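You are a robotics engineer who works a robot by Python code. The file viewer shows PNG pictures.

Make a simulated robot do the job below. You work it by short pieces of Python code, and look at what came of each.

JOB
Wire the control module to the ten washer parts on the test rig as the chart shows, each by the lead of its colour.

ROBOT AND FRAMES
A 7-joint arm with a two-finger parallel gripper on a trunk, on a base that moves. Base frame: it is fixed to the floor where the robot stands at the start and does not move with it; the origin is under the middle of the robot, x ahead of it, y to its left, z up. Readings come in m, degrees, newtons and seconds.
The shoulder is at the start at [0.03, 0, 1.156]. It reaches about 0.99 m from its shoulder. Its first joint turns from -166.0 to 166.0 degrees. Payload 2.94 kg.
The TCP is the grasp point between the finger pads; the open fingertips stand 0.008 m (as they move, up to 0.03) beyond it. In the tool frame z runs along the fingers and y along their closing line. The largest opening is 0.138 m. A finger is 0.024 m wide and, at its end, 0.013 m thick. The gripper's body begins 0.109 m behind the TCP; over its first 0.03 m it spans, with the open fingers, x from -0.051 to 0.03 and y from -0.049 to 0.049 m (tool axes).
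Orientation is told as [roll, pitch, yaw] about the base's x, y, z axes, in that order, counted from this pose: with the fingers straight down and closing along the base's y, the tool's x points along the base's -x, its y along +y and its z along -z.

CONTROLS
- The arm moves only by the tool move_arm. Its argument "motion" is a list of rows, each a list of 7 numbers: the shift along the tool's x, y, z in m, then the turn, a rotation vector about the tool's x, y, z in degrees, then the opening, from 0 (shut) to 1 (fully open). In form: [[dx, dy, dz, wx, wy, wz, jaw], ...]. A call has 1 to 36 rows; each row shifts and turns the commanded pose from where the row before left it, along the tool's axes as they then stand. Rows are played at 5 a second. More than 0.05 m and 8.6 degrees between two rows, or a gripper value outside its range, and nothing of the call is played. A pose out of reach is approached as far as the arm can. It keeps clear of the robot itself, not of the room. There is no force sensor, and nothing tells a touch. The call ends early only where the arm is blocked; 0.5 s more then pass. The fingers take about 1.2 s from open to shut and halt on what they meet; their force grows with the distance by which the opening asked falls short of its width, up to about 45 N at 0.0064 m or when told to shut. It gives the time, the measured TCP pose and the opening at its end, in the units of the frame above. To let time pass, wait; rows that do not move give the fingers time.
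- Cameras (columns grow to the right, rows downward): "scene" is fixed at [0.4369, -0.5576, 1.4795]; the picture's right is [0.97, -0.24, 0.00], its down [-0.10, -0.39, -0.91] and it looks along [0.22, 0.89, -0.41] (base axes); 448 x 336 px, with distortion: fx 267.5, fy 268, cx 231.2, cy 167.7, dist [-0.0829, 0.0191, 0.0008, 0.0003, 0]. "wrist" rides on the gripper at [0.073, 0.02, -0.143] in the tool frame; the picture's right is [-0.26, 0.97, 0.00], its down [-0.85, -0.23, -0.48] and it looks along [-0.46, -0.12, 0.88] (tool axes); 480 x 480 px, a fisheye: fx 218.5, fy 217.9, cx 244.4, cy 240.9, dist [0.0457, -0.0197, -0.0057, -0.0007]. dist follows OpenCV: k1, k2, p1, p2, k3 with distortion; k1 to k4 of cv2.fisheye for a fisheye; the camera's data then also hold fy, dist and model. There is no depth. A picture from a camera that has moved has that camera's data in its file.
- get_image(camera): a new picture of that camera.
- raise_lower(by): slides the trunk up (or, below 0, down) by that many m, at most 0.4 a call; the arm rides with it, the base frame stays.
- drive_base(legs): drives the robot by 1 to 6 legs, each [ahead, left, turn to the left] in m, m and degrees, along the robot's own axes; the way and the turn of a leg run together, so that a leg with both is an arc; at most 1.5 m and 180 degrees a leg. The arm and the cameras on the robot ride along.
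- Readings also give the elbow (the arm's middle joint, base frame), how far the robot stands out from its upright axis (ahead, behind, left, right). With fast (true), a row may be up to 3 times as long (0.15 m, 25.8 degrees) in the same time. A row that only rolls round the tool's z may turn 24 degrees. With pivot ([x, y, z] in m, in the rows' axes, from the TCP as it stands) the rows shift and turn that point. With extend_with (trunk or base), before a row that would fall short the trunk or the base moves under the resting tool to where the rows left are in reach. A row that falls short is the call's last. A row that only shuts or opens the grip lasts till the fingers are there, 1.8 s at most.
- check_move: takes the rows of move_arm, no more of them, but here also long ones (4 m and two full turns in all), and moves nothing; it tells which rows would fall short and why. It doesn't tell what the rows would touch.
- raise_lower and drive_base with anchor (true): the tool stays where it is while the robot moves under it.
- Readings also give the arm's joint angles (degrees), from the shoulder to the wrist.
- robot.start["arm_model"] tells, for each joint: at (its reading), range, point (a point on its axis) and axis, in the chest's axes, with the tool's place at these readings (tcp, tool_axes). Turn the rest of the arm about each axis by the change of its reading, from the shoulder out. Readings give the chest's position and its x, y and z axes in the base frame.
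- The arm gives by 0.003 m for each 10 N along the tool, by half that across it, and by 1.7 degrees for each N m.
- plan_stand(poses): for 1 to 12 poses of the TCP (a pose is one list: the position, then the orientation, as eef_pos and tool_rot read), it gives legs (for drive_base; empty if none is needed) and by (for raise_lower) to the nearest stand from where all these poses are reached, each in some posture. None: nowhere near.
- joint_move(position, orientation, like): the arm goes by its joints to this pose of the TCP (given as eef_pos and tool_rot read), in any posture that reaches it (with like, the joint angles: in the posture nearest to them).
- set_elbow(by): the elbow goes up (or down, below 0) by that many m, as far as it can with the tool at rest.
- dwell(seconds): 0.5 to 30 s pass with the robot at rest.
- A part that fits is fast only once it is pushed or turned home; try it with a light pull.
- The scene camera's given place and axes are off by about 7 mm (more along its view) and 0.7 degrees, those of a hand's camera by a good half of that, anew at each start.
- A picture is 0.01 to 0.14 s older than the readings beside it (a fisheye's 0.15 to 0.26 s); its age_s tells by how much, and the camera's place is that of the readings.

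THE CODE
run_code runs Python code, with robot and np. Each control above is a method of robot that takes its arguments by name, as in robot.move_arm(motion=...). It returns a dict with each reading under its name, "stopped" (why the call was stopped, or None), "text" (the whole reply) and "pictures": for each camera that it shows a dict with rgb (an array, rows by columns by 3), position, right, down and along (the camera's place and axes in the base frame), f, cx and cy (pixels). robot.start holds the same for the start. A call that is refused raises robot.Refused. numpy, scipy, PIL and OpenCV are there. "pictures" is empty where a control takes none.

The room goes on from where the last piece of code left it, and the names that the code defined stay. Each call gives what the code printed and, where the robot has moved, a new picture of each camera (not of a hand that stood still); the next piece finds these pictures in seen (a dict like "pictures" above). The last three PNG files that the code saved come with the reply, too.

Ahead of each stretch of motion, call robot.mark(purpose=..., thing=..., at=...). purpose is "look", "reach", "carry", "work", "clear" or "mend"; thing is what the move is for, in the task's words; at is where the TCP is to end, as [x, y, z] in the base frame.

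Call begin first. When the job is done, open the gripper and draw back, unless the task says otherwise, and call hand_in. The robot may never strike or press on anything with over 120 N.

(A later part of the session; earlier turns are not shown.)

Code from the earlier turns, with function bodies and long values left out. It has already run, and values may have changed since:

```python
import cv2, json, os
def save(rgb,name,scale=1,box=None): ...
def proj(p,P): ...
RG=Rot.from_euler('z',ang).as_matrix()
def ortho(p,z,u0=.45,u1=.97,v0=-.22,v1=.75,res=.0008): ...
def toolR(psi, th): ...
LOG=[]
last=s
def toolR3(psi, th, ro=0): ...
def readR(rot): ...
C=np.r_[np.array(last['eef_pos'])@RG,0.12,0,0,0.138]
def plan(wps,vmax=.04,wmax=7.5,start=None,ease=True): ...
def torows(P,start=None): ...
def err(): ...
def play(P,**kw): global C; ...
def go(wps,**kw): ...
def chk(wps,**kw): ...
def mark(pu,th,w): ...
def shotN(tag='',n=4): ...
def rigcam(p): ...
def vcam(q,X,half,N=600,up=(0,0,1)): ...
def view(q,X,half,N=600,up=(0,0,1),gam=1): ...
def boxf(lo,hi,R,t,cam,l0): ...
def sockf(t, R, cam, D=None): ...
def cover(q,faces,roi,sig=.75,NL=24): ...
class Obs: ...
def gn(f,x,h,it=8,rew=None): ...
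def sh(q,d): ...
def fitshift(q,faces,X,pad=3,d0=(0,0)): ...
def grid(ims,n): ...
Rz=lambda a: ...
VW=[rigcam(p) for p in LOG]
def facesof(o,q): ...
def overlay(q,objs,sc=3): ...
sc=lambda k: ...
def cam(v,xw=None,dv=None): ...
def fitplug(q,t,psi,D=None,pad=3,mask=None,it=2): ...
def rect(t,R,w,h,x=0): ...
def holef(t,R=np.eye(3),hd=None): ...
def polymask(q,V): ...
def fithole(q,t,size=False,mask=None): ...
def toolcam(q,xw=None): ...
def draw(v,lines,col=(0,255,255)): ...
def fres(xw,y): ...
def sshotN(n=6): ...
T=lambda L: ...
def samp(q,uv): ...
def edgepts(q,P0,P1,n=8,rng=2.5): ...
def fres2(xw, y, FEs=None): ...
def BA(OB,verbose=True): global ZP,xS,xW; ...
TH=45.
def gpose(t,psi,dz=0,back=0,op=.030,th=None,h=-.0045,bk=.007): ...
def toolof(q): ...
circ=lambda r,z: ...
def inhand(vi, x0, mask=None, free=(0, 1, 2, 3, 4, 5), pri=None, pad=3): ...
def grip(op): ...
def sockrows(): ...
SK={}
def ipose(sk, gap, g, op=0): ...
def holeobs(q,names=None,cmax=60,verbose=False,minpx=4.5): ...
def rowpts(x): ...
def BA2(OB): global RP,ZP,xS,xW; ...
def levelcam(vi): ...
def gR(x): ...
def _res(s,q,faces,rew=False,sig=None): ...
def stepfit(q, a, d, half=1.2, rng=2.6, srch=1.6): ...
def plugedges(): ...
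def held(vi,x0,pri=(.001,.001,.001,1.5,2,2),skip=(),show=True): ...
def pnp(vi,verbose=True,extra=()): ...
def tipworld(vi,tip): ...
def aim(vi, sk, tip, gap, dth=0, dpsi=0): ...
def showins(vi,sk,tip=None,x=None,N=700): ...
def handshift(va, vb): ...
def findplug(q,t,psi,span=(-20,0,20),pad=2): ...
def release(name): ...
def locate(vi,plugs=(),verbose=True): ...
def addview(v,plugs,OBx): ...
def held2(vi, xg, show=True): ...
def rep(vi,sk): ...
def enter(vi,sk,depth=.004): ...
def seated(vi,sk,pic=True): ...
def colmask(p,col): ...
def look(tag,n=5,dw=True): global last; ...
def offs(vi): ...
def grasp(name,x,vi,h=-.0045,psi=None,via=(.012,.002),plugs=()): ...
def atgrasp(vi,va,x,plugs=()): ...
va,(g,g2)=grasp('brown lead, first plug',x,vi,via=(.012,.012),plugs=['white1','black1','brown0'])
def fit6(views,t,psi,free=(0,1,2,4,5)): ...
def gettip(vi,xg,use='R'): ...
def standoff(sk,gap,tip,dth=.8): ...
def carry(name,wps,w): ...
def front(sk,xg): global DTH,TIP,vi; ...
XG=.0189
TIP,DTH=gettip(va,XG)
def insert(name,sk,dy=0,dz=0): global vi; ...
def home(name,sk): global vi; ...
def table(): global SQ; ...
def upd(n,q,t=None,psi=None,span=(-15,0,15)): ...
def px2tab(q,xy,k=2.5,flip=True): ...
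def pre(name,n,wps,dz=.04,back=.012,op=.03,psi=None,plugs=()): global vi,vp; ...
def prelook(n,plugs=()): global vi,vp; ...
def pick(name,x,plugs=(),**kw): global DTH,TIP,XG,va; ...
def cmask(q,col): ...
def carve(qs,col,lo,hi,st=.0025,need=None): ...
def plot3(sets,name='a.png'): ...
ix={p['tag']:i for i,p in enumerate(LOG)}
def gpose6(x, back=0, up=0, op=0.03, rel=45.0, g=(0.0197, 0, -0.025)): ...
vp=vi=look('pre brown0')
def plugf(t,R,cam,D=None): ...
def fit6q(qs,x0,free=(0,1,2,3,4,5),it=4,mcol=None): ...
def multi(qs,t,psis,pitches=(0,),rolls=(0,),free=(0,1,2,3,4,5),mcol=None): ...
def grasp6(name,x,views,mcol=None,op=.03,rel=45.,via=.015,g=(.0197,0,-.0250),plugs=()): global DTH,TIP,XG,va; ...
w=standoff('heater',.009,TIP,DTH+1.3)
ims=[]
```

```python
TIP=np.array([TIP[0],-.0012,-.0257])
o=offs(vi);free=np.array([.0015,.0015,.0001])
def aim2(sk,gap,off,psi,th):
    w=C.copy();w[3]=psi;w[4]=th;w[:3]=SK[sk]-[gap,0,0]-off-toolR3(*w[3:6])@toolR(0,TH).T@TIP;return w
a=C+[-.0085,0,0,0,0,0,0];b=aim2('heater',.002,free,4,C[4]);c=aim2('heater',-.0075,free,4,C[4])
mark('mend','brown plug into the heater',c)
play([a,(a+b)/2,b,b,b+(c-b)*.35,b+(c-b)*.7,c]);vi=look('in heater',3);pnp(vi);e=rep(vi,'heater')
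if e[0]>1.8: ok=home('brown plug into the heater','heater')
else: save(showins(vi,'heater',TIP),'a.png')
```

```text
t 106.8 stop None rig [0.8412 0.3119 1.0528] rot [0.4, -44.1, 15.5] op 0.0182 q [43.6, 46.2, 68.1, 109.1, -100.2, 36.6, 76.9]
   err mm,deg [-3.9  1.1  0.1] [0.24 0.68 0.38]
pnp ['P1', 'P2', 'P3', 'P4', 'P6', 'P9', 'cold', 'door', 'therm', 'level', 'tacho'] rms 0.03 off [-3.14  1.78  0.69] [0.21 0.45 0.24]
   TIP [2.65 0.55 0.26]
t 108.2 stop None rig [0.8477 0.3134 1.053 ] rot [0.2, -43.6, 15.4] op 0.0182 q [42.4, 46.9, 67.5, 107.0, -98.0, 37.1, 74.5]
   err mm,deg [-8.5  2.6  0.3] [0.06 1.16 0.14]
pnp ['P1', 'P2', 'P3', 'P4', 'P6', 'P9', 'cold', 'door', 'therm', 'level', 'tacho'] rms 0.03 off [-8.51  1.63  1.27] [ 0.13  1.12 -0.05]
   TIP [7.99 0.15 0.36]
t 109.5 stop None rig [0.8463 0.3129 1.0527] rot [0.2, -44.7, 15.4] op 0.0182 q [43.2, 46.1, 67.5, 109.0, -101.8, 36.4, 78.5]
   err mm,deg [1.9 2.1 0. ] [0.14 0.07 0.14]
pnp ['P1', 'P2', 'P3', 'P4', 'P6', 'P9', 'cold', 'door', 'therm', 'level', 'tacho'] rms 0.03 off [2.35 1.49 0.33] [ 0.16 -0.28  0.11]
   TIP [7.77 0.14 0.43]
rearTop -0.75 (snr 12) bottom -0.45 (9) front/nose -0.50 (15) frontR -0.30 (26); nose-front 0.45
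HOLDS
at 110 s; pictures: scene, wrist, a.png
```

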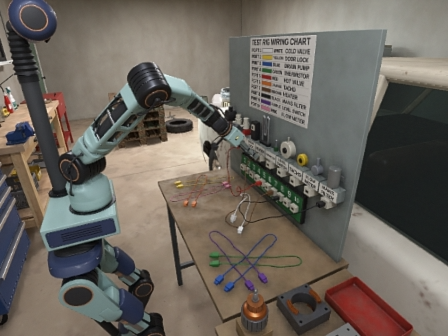

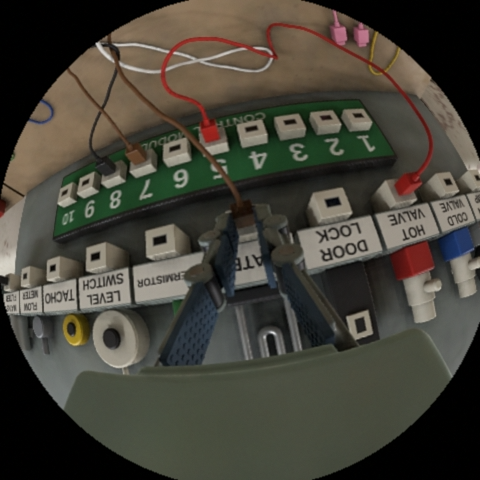

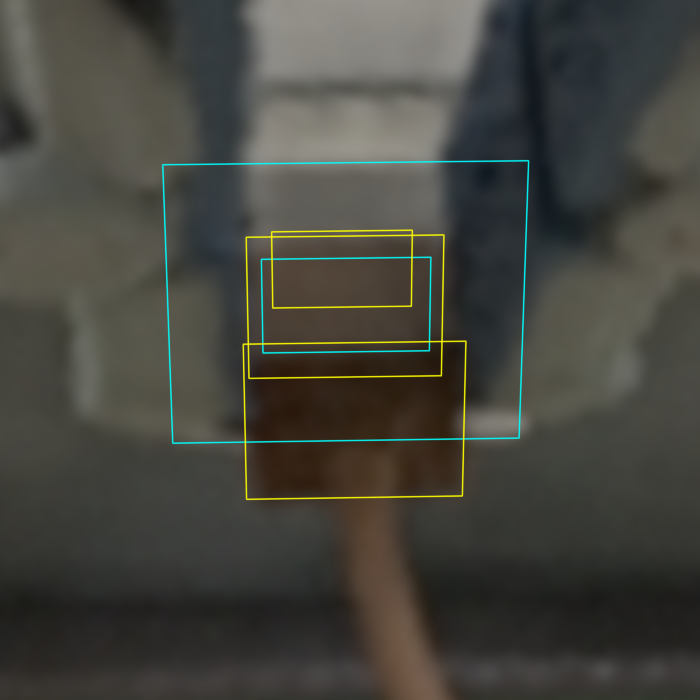

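```python
a=release('brown plug in the heater')
w=np.array([.70,.20,.965,-15,30,0,.04])
wps=[a,[.735,.27,1.06,-5,38,0,.035],w];chk(wps);mark('reach','white lead, first plug',w)
go(wps,vmax=.04)
vt=vi=look('over white 2',8);pnp(vi);q=cam(vi);table()
save(q['rgb'][::-1,::-1],'b.png',2);save(view(q,[.75,.22,.82],.13,1200,(1,0,0),.7)['rgb'],'a.png');save(SQ['rgb'],'c.png',8,(185,150,305,250))
```

```text
t 110.8 stop None rig [0.8471 0.3116 1.0525] rot [0.2, -44.9, 15.5] op 0.0299 q [43.2, 46.3, 67.4, 108.9, -102.1, 36.2, 78.5]
   err mm,deg [ 0.7  0.8 -0.2] [ 0.15 -0.13  0.24]
8 every row is in reach
t 112.9 stop None rig [0.7012 0.2002 0.9637] rot [0.1, -29.9, -3.6] op 0.0387 q [57.2, 40.6, 66.3, 127.6, -95.6, 39.8, 91.1]
   err mm,deg [ 1.2  0.2 -1.3] [0.11 0.07 0.05]
pnp ['P1', 'P2', 'P3', 'P4', 'P9', 'door', 'level', 'tacho'] rms 0.03 off [1.32 0.09 0.38] [ 0.13 -0.   -0.09]
at 113 s; pictures: scene, wrist, b.png, a.png, c.png
```

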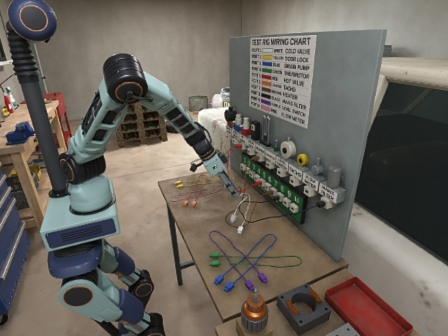

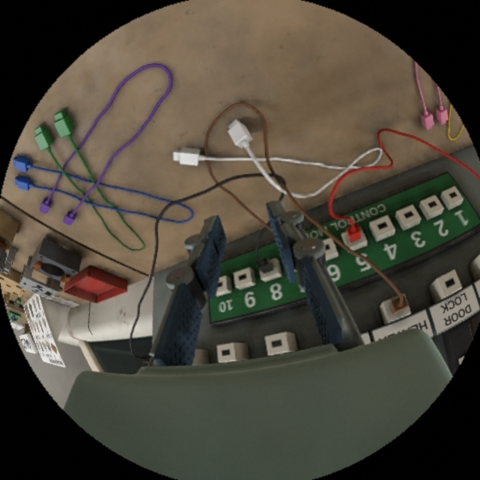

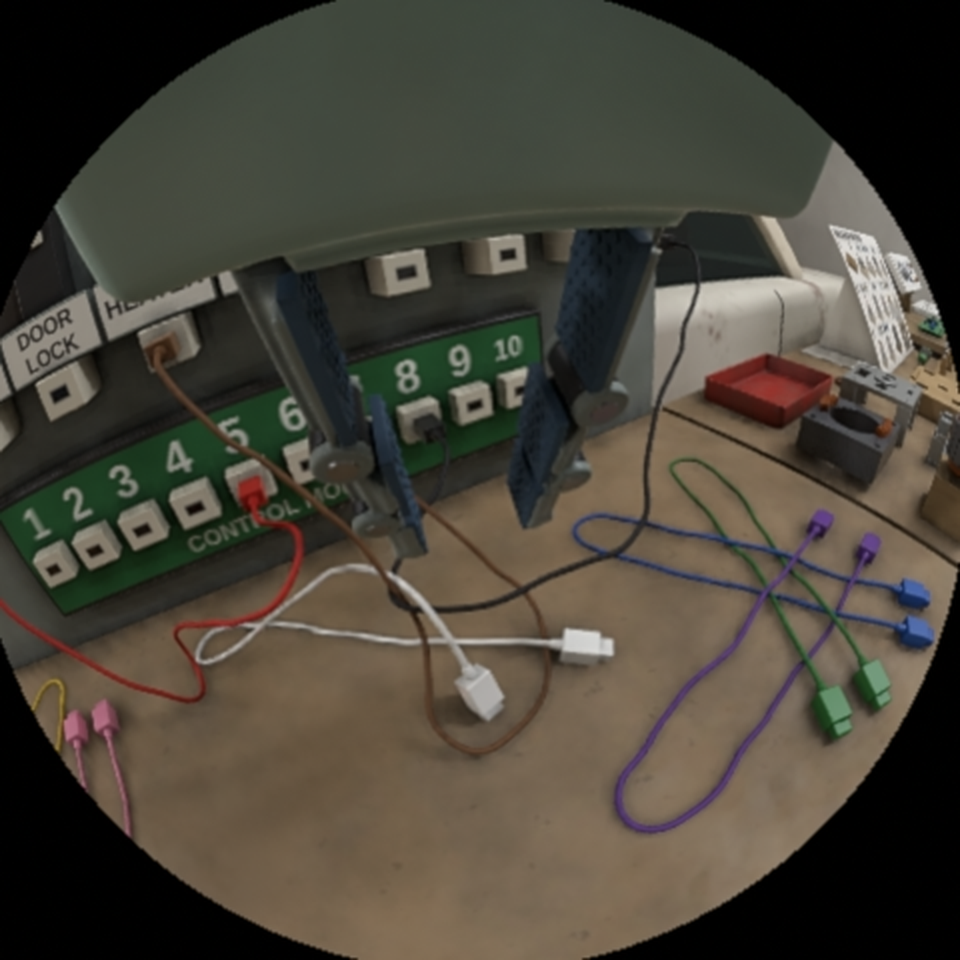

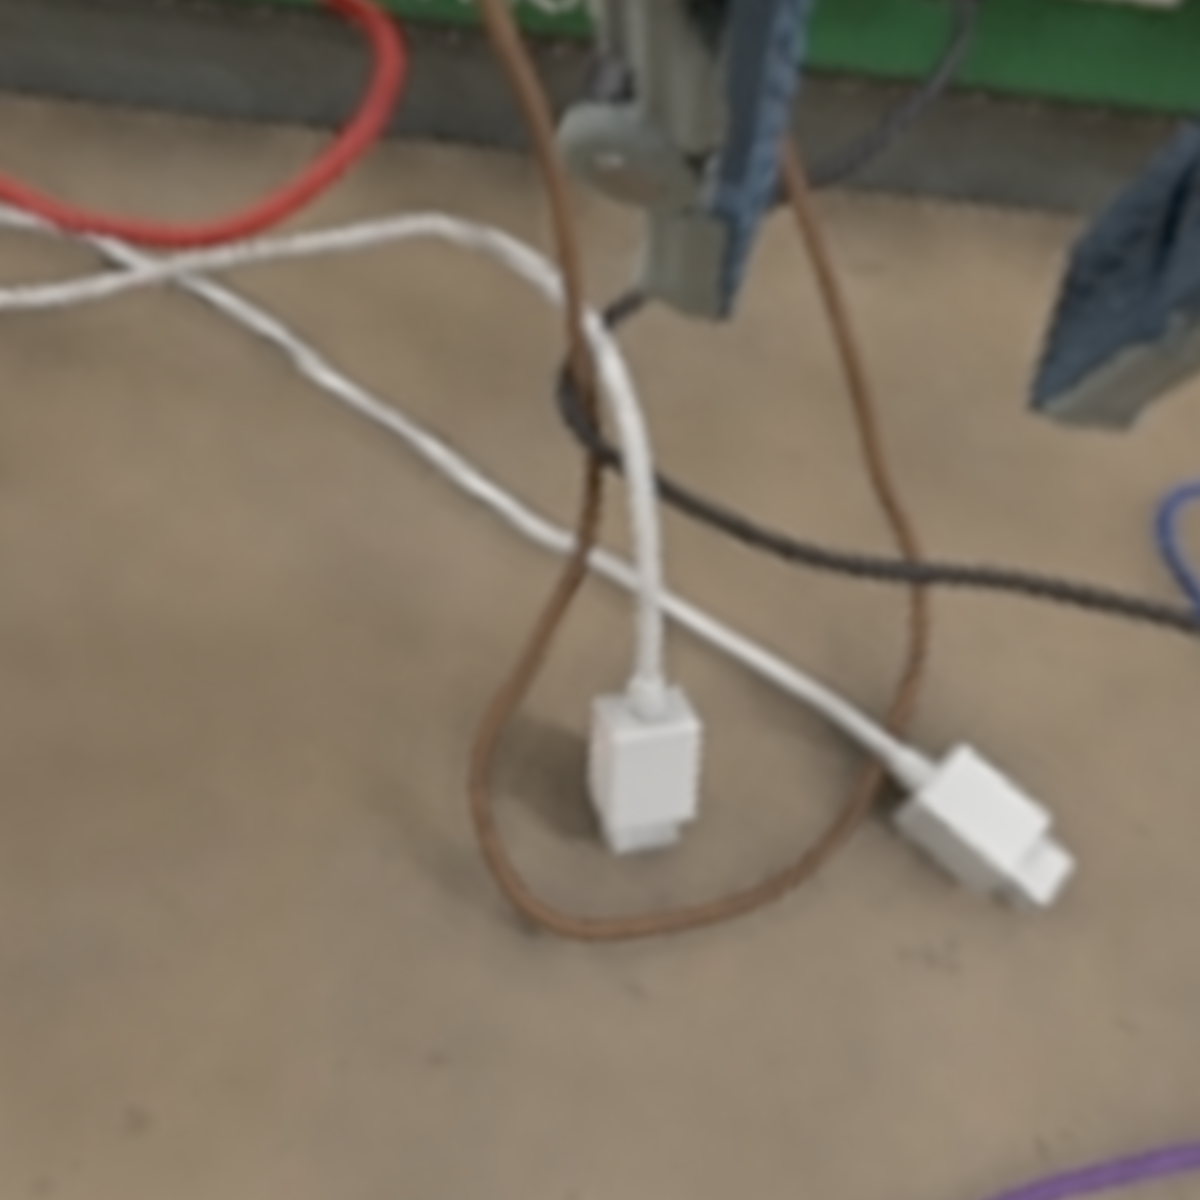

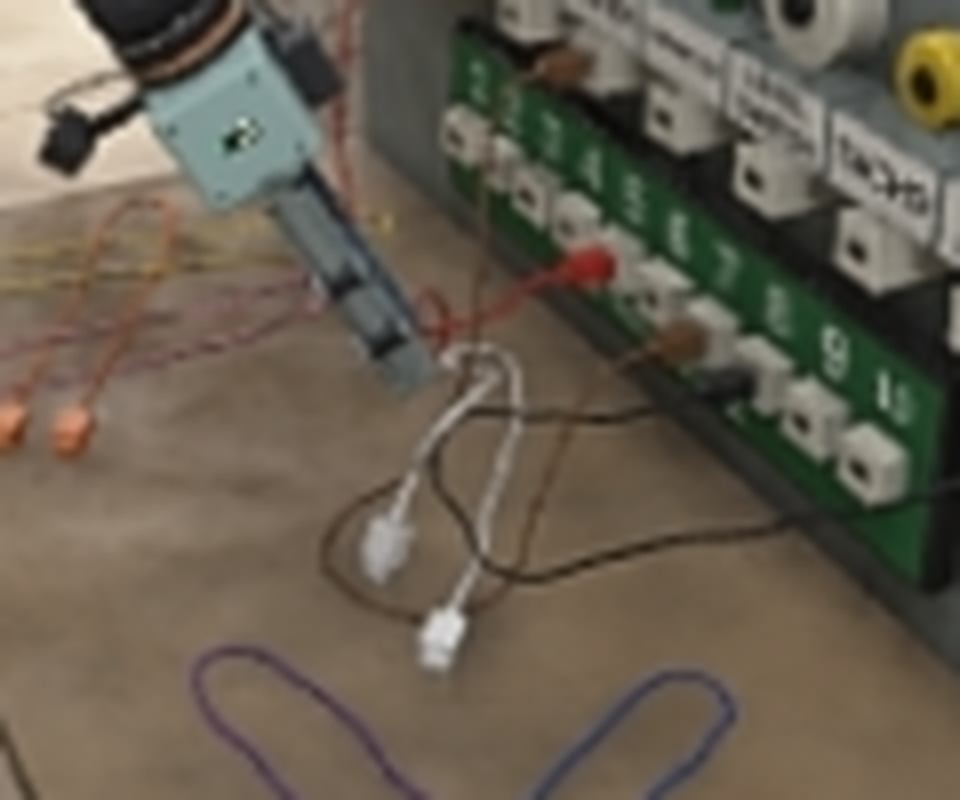

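```python
ix={p['tag']:i for i,p in enumerate(LOG)}
def cmask2(q,col):
    if col!='white': return cmask(q,col)
    I=q.get('f32',q['rgb']).astype(np.float32);b=I[...,2];top=b-cv2.morphologyEx(b,cv2.MORPH_OPEN,np.ones((9,9),np.uint8));return ((top>35)&(b>120)).astype(np.uint8)
_cm=cmask
def carve2(qs,col,lo,hi,st=.002,need=None):
    g=np.stack(np.meshgrid(*[np.arange(a,b,st) for a,b in zip(lo,hi)],indexing='ij'),-1).reshape(-1,3);sc_=np.zeros(len(g),int)
    for q in qs:
        U=np.round(proj(q,g)).astype(int);H,W=q['rgb'].shape[:2];ok=(U>=0).all(1)&(U[:,0]<W)&(U[:,1]<H)&((g-q['position'])@q['along']>0);m=cmask2(q,col);sc_[ok]+=m[U[ok,1],U[ok,0]]
    return g[sc_>=(need or len(qs))]
qs=[cam(vt),cam(ix['pull heater'])]
Wc=carve2(qs,'white',(.68,.1,.8),(.86,.45,.88));Rr=carve2(qs,'red',(.72,.2,.8),(.88,.55,1.0));Bn=carve2(qs+[SQ],'brown',(.66,.1,.8),(.88,.35,1.04))
plot3([(Rr,(220,0,0)),(Bn,(110,60,20)),(Wc,(255,255,255))])
def orth(q,z,u0,u1,v0,v1,res):
    z_=dict(q)
    for k in('position','right','down','along'): z_[k]=RG@q[k]
    return ortho(z_,z,u0,u1,v0,v1,res)
save(np.vstack([orth(x_,.804,.66,.9,.1,.56,.0004) for x_ in qs]),'b.png')
```

```text
at 113 s; pictures: a.png, b.png
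```

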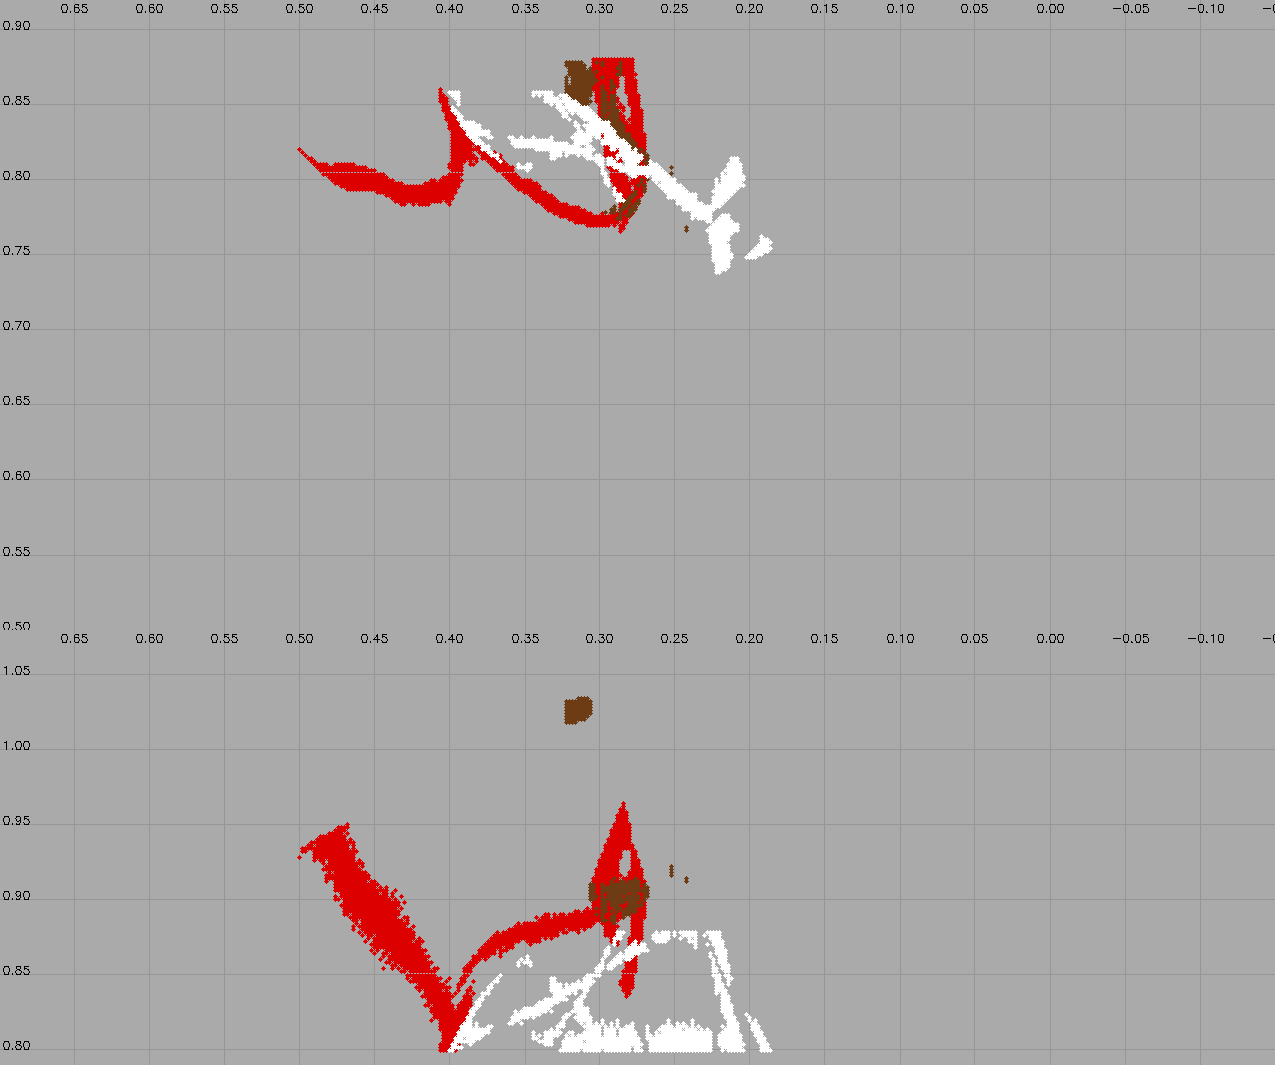

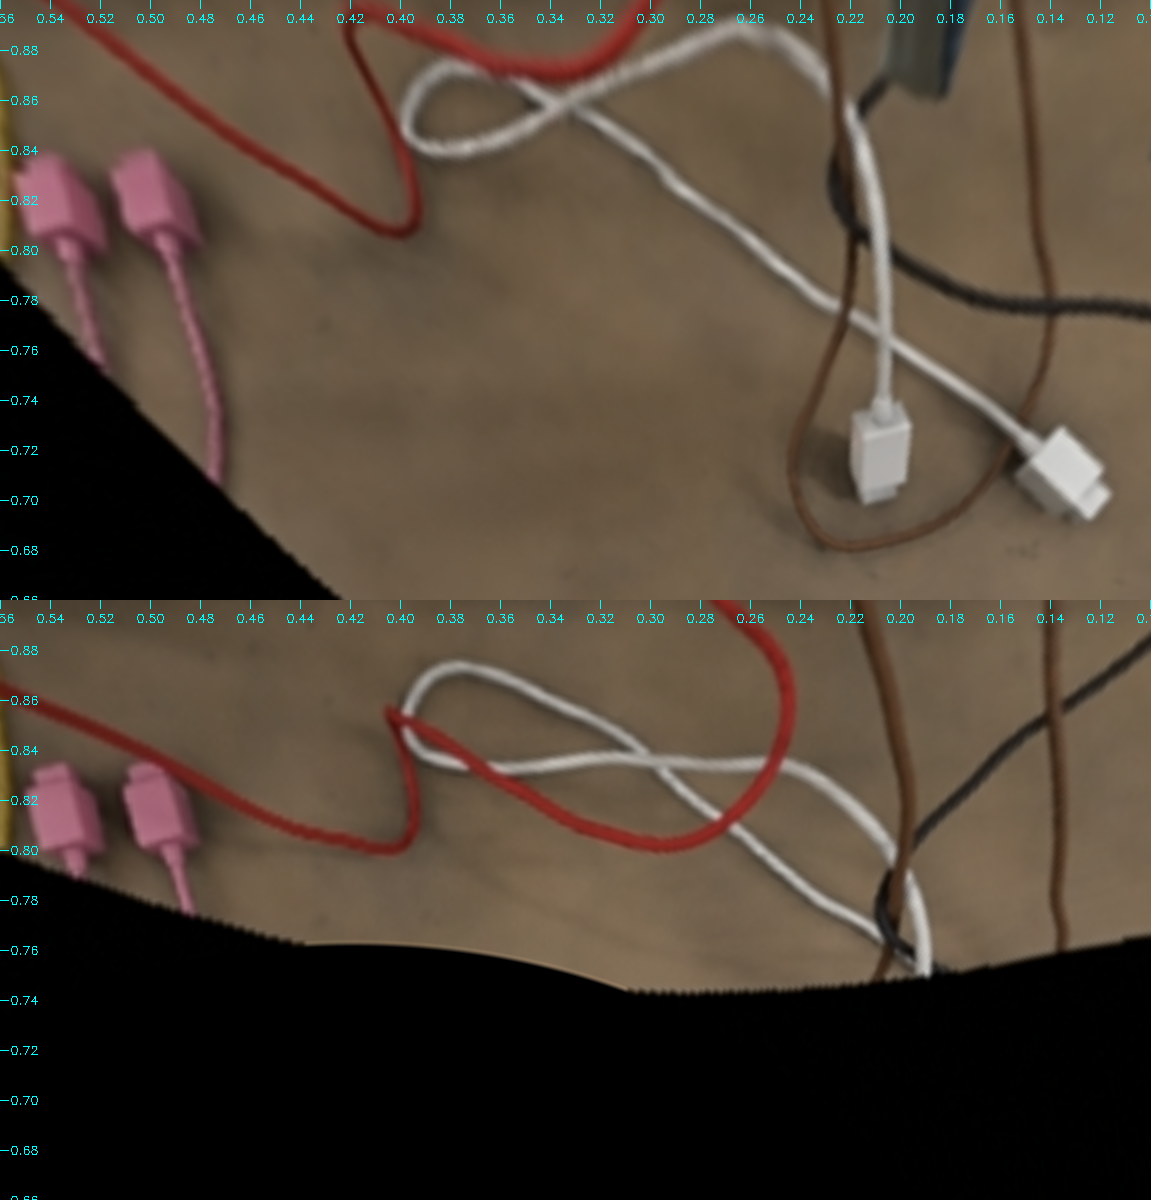

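```python
def cpose(P,psi,th,back=0,up=0,op=.022):   # lower fingertip corner at P
    n=Rz(psi)[:,0];c,s_=np.cos(np.radians(th)),np.sin(np.radians(th))
    return np.r_[np.array(P)-(.03*s_-.012*c+back)*n+[0,0,.03*c+.012*s_+up],psi,th,0,op]
PC=np.array([.80,.2595,ZP-.0068])
w=cpose(PC+[0,.012,0],15,43,.045,.025)
wps=[[.70,.255,.915,5,40,0,.028],w];chk(wps+[cpose(PC,22,43)])
mark('mend','white lead, out from under the brown one',w);go(wps,vmax=.03)
vi=look('pre pinch');pnp(vi);q=cam(vi)
save(q['rgb'][::-1,::-1],'b.png',2);save(orth(q,.804,.70,.9,.14,.42,.0003),'a.png')
```

```text
8 every row is in reach
t 115.3 stop None rig [0.746  0.2585 0.8562] rot [-0.3, -43.0, 26.8] op 0.0224 q [55.0, 66.1, 55.5, 126.0, -151.8, 34.5, 97.7]
   err mm,deg [ 0.8  1.7 -0.9] [-0.21 -0.06  0.2 ]
pnp ['P1', 'P2', 'P3', 'P9', 'P10'] rms 0.03 off [ 1.27  1.03 -0.87] [-0.18 -0.26 -0.01]
at 116 s; pictures: scene, wrist, b.png, a.png
```

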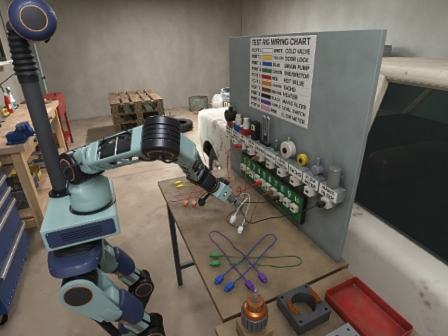

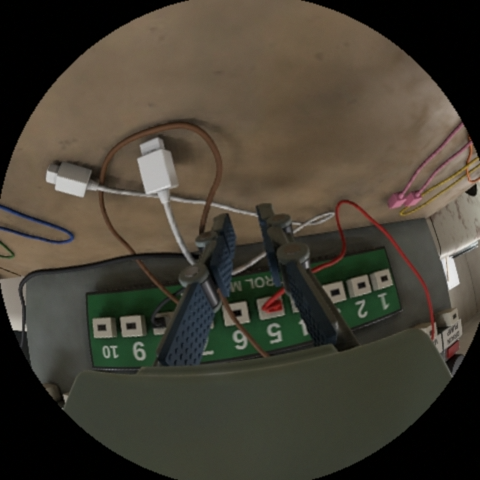

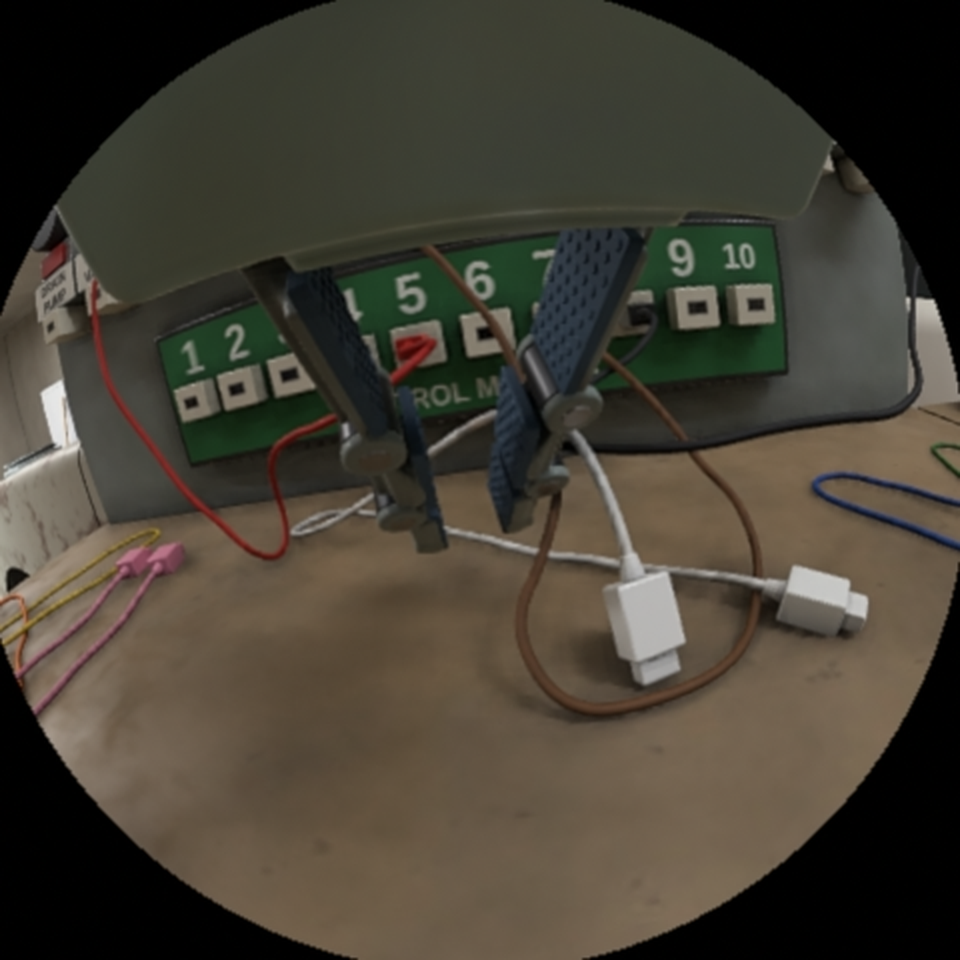

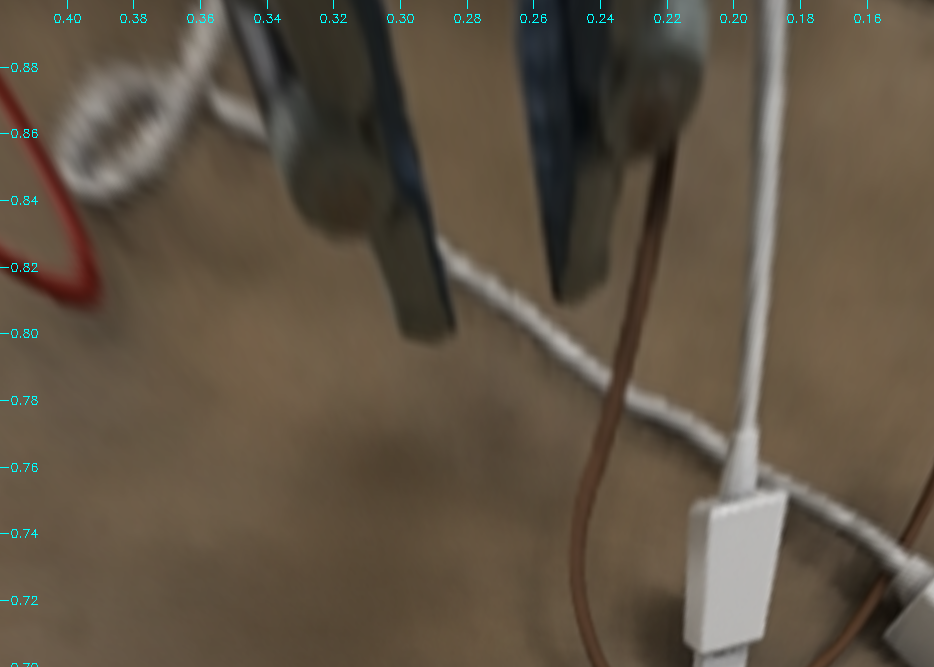

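```python
PC=np.array([.8035,.2625,ZP-.0068])-offs(vi)
w=cpose(PC,28,43,0,-.0008);w0=cpose(PC+[0,.003,0],24,43,.006,.014)
mark('mend','white lead, out from under the brown one',w);go([w0,w],vmax=.018)
vi=look('at pinch');pnp(vi);save(view(levelcam(vi),[.015,0,-.028],.04,600,gam=.7)['rgb'],'a.png')
grip(0);vi=look('pinched');save(view(levelcam(vi),[.015,0,-.028],.04,600,gam=.7)['rgb'],'b.png')
```

```text
t 117.1 stop None rig [0.7947 0.2584 0.8328] rot [-0.2, -42.8, 39.6] op 0.0224 q [52.6, 70.0, 52.3, 111.6, -143.7, 16.2, 76.5]
   err mm,deg [2.7 2.4 0.6] [-0.22  0.11  0.06]
pnp ['P1', 'P2', 'P6', 'P9', 'P10'] rms 0.02 off [1.83 1.71 0.3 ] [-0.2  -0.03 -0.03]
t 118.2 stop None rig [0.7944 0.2584 0.833 ] rot [-0.2, -42.8, 39.6] op 0.0 q [52.6, 70.0, 52.3, 111.8, -143.8, 16.4, 76.7]
   err mm,deg [2.5 2.4 0.8] [-0.22  0.11  0.06]
at 119 s; pictures: scene, wrist, a.png, b.png
```

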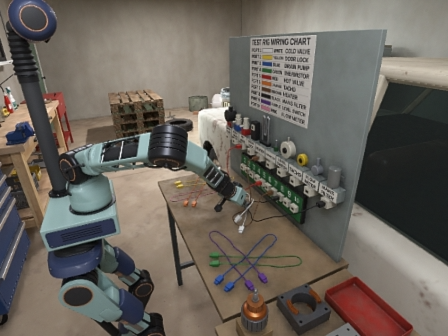

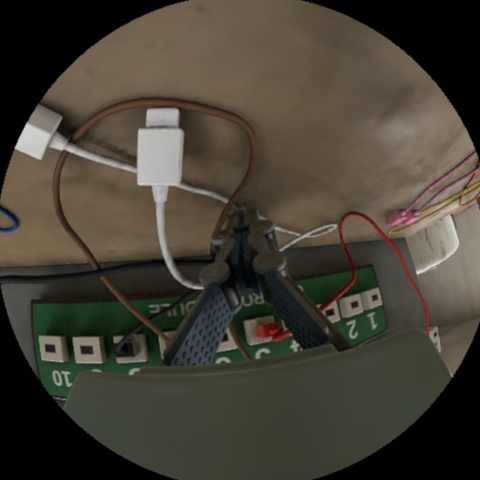

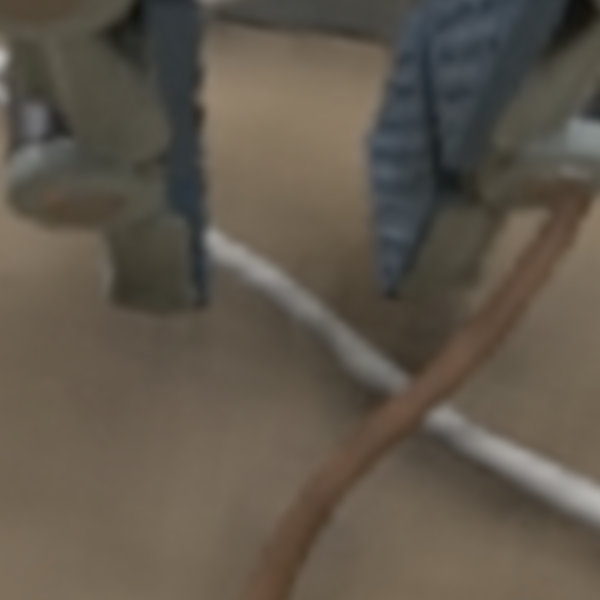

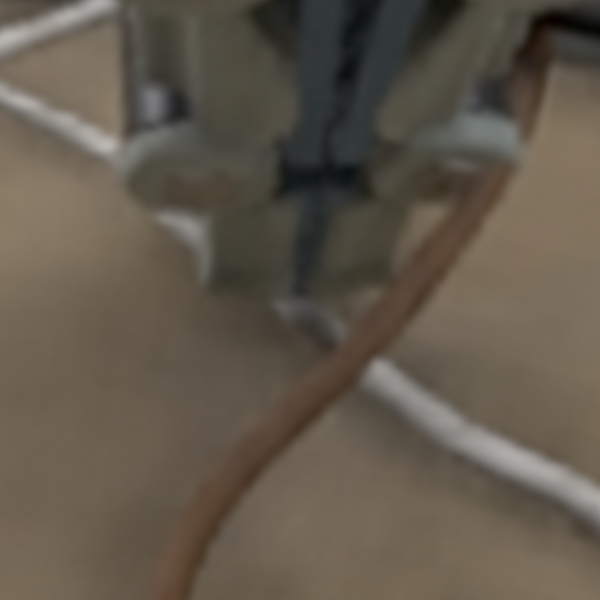

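```python
a=C.copy();a[6]=.024;a[2]+=.002
w=cpose(PC,32,38,0,-.0036,op=.024);mark('mend','white lead, out from under the brown one',w)
play([a,(a+w)/2+[0,0,.001,0,0,0,0],w,w])
vi=look('at pinch');pnp(vi);save(view(levelcam(vi),[.015,0,-.028],.04,600,gam=.7)['rgb'],'a.png')
p,R=toolof(cam(vi));print('corner',p+R@[.012,0,.03])
```

```text
t 120.0 stop None rig [0.7959 0.2591 0.8298] rot [0.1, -37.9, 43.3] op 0.024 q [42.8, 61.3, 41.5, 107.5, -134.5, 5.3, 75.1]
   err mm,deg [ 1.3  2.4 -0.5] [ 0.01  0.13 -0.04]
pnp ['P1', 'P6', 'P9', 'P10'] rms 0.02 off [1.71 1.84 0.46] [-0.03 -0.   -0.12]
corner [0.804  0.2633 0.7997]
at 120 s; pictures: scene, wrist, a.png
```

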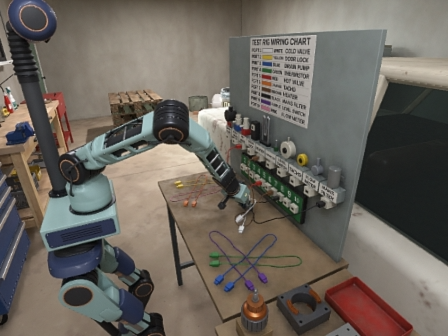

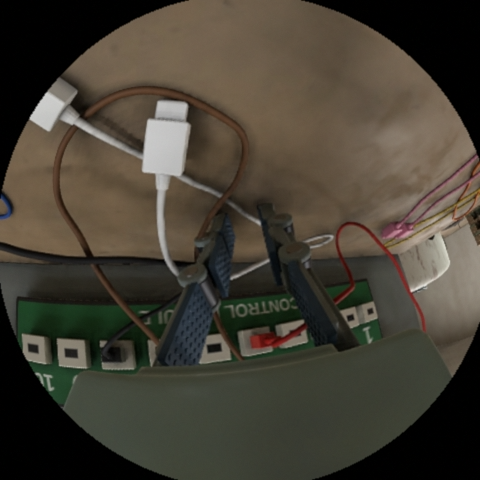

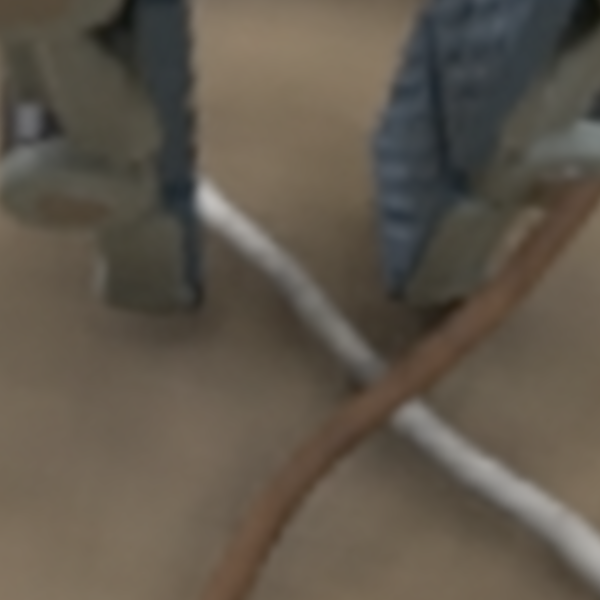

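```python
w=C+[0,0,-.0016,0,0,0,0];w2=w.copy();w2[6]=0
play([w,w2]);vi=look('pinched');pnp(vi);p,R=toolof(cam(vi));print('corner',p+R@[.012,0,.03],last['opening'])
save(view(levelcam(vi),[.015,0,-.028],.04,600,gam=.7)['rgb'],'a.png')
```

```text
t 121.4 stop None rig [0.7976 0.2593 0.8292] rot [0.0, -38.1, 43.4] op 0.001 q [42.8, 61.6, 41.5, 107.2, -134.6, 5.4, 74.9]
   err mm,deg [3.  2.6 0.5] [ 0.05 -0.08  0.  ]
pnp ['P1', 'P2', 'P9', 'P10'] rms 0.02 off [2.55 1.25 0.8 ] [-0.04 -0.04 -0.13]
corner [0.8048 0.2627 0.7985] 0.001
at 122 s; pictures: scene, wrist, a.png
```

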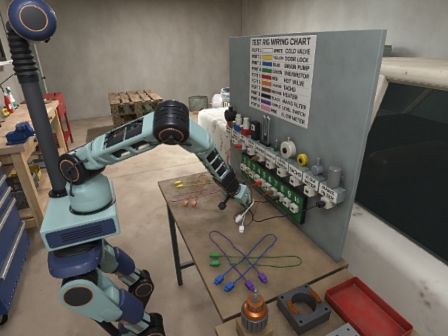

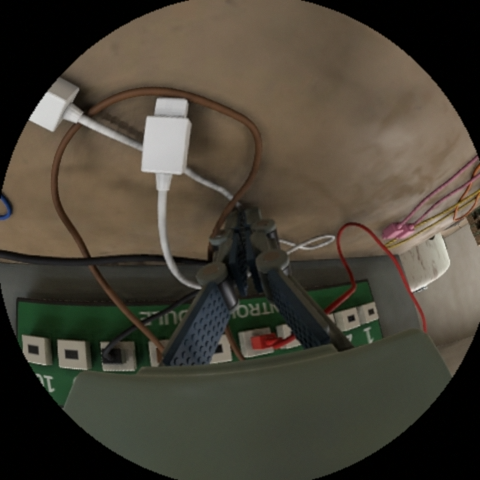

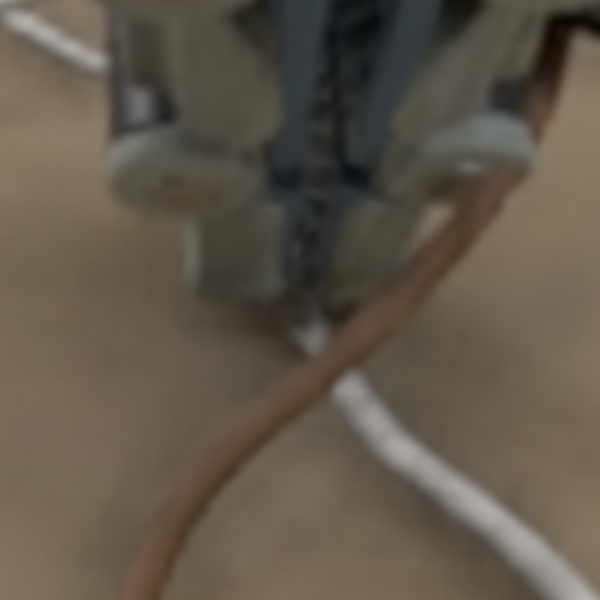

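```python
zt=ZP-.0068
wps=[cpose([.785,.29,zt],28,40,0,.008,0),cpose([.757,.35,zt],15,42,0,.012,0),cpose([.735,.415,zt],0,42,0,.012,0)]
chk(wps);mark('mend','white lead, out from under the brown one',wps[-1]);go(wps,vmax=.018)
vi=look('drawn');pnp(vi);q=cam(vi);table()
save(q['rgb'][::-1,::-1],'b.png',2);save(SQ['rgb'],'c.png',8,(185,150,305,250))
```

```text
6 every row is in reach
t 124.6 stop None rig [0.7256 0.4149 0.8436] rot [-0.1, -41.9, 11.2] op 0.0 q [29.4, 80.4, 65.1, 123.0, -139.7, 72.9, 110.1]
   err mm,deg [ 1.8 -0.1 -0.7] [-0.07  0.1  -0.27]
pnp ['P3'] rms 0.01 off [ 0.98  0.95 -0.97] [-0.   -0.06 -0.01]
at 125 s; pictures: scene, wrist, b.png, c.png
```

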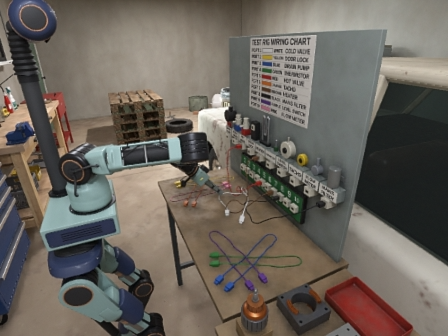

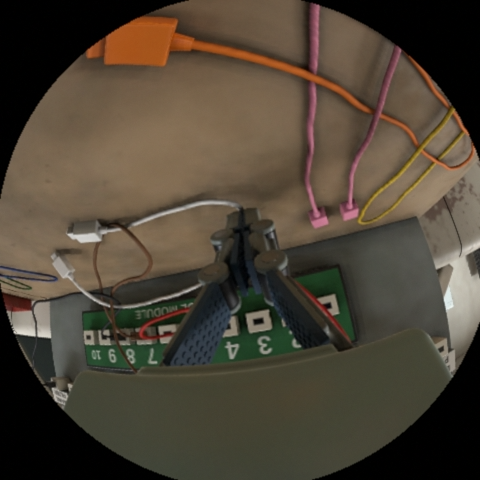

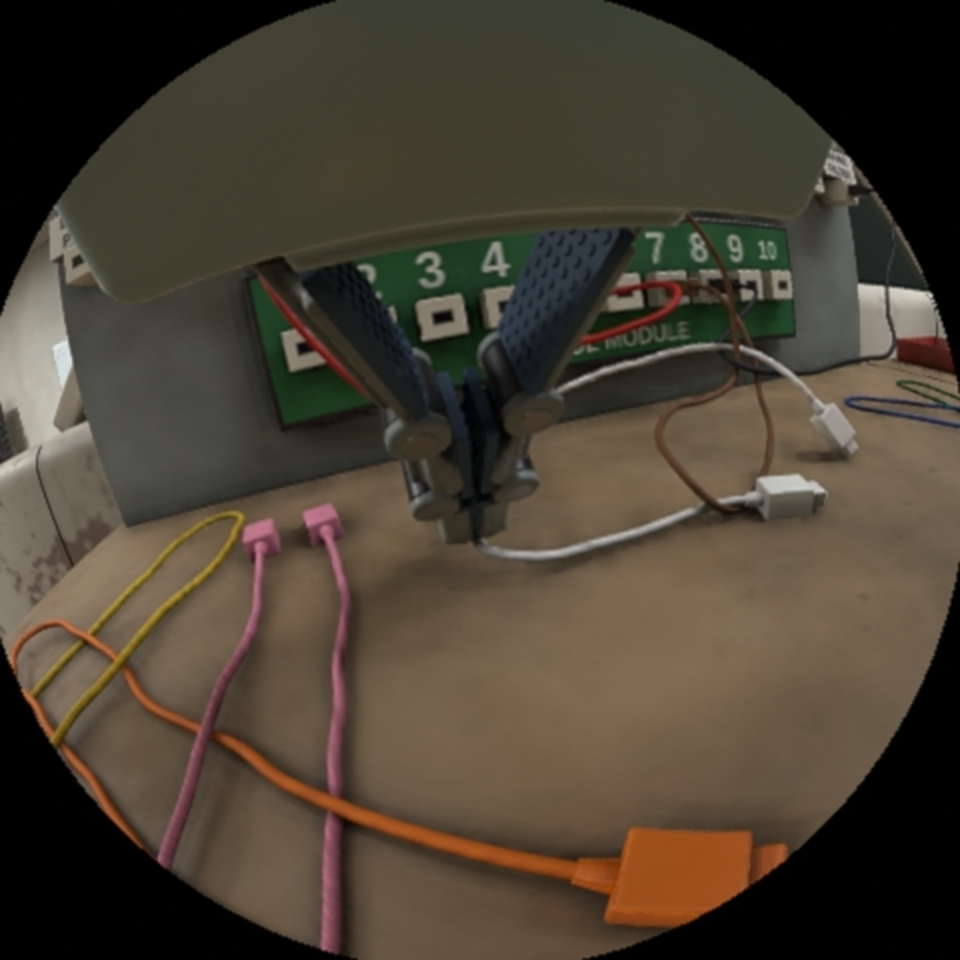

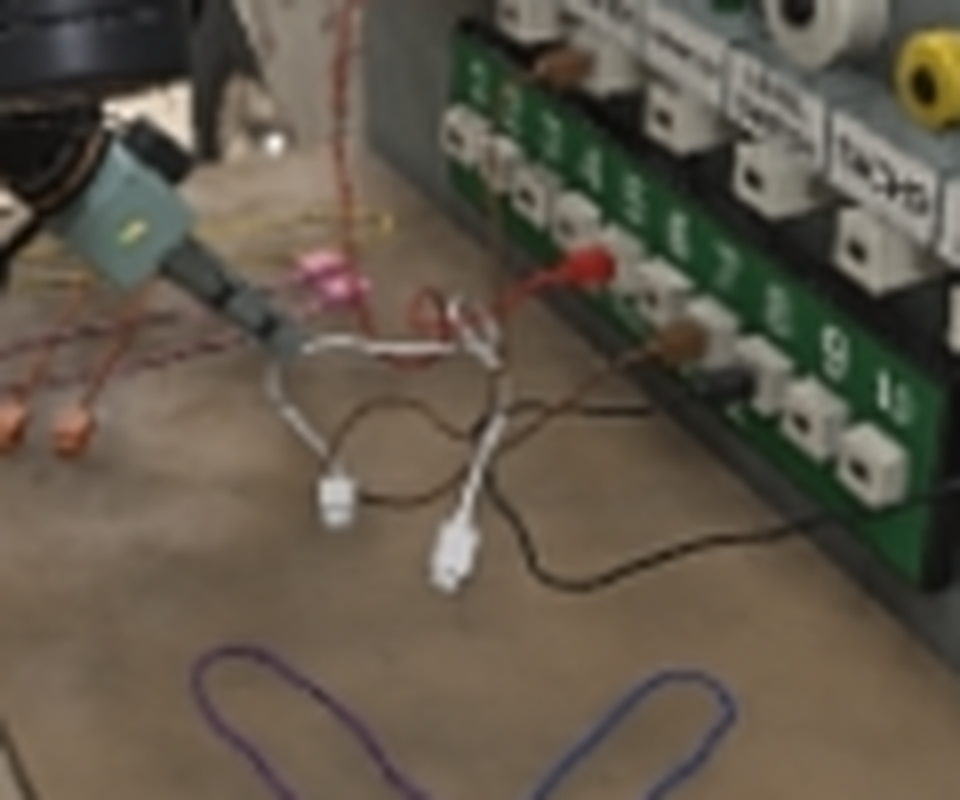

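```python
wps=[cpose([.705,.445,zt],0,42,0,.025,0),cpose([.675,.47,zt],0,42,0,.03,0)]
chk(wps);mark('mend','white lead, out from under the brown one',wps[-1]);go(wps,vmax=.014)
vi=look('drawn2');pnp(vi);q=cam(vi);table()
save(q['rgb'][::-1,::-1],'b.png',2);save(SQ['rgb'],'c.png',8,(185,150,305,250))
```

```text
4 every row is in reach
t 126.8 stop None rig [0.666  0.4712 0.8631] rot [-0.1, -42.0, 11.4] op 0.0 q [20.6, 80.2, 68.2, 128.1, -135.8, 83.6, 117.7]
   err mm,deg [2.1 1.2 0.8] [-0.07  0.   -0.07]
pnp ['P2'] rms 0.01 off [-0.46  0.7   0.26] [-0.1   0.09 -0.03]
at 127 s; pictures: scene, wrist, b.png, c.png
```

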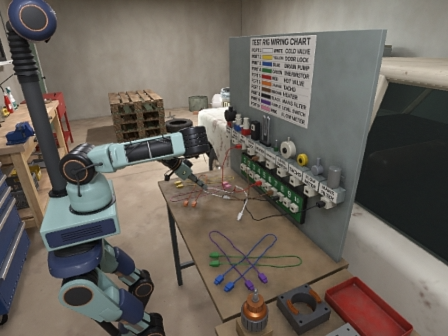

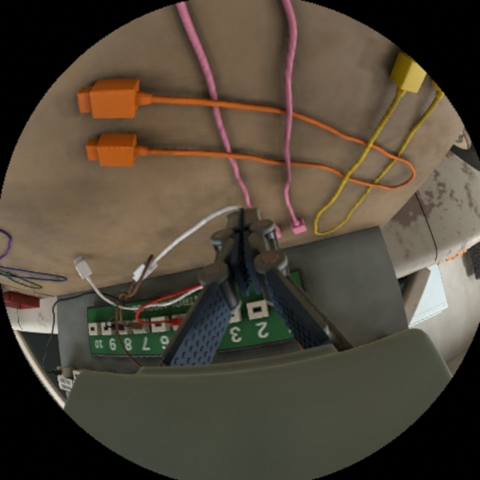

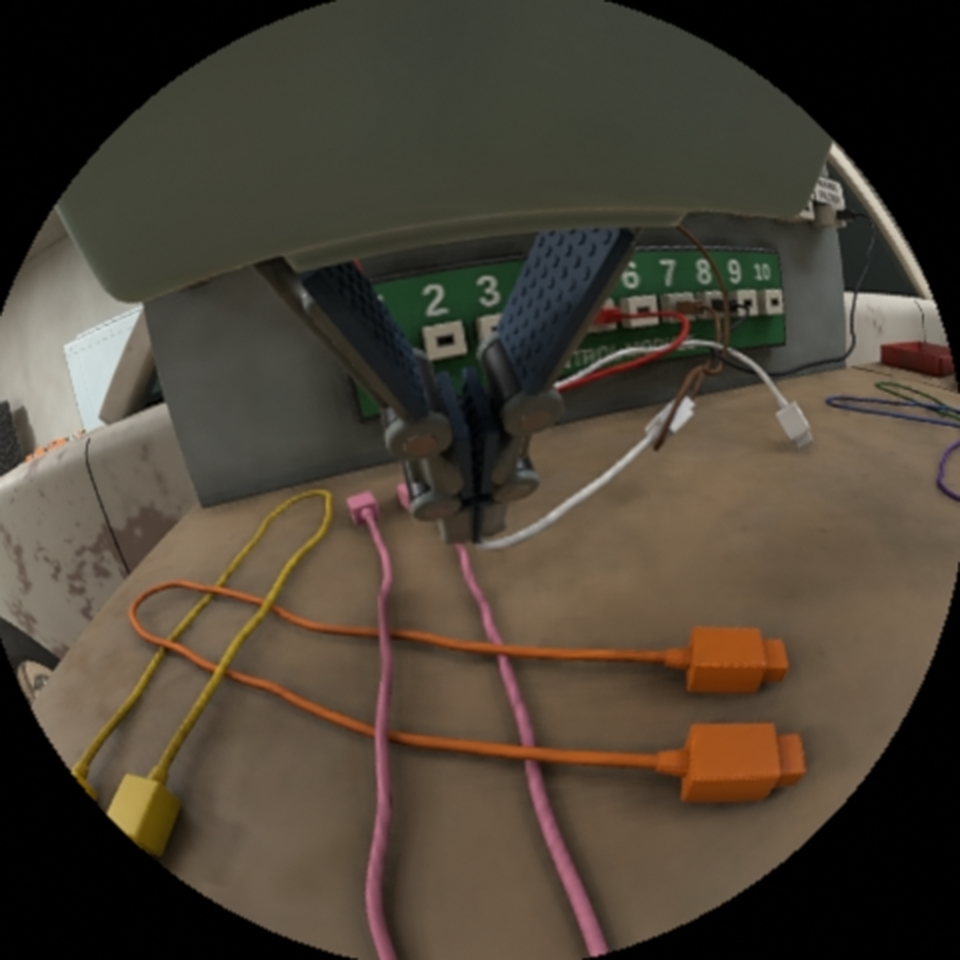

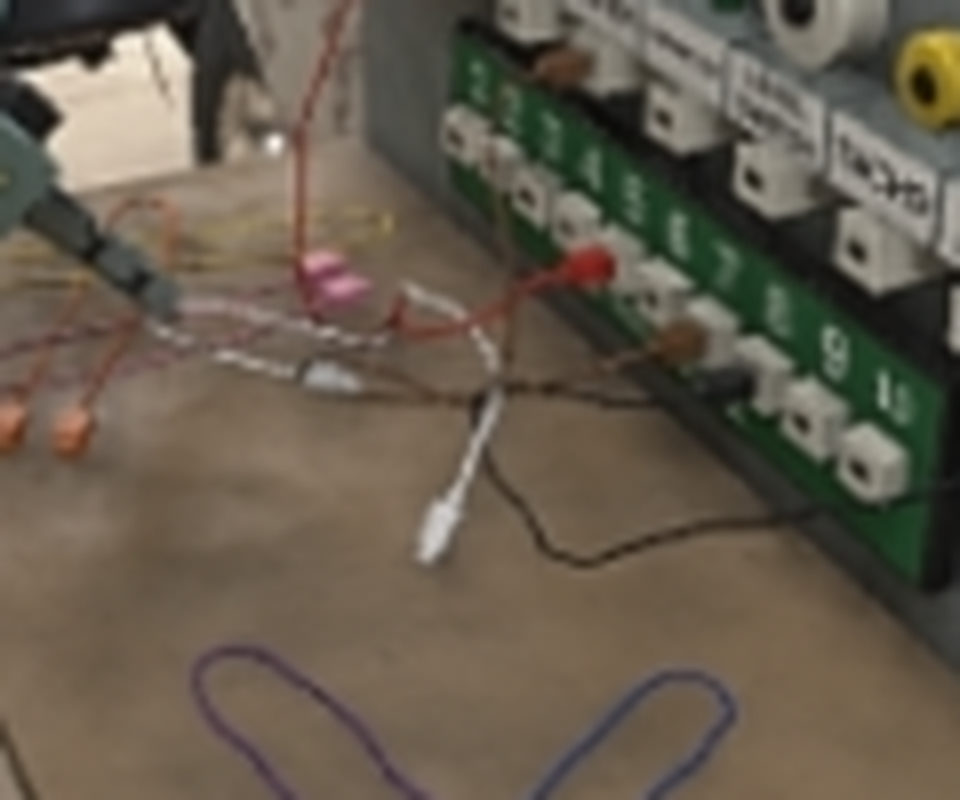

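```python
save(view(q,[.74,.29,.85],.09,1200,gam=.7)['rgb'],'a.png');save(view(SQ,[.76,.33,.85],.14,1100,gam=.7)['rgb'],'b.png')
```

```text
at 127 s; pictures: a.png, b.png
```

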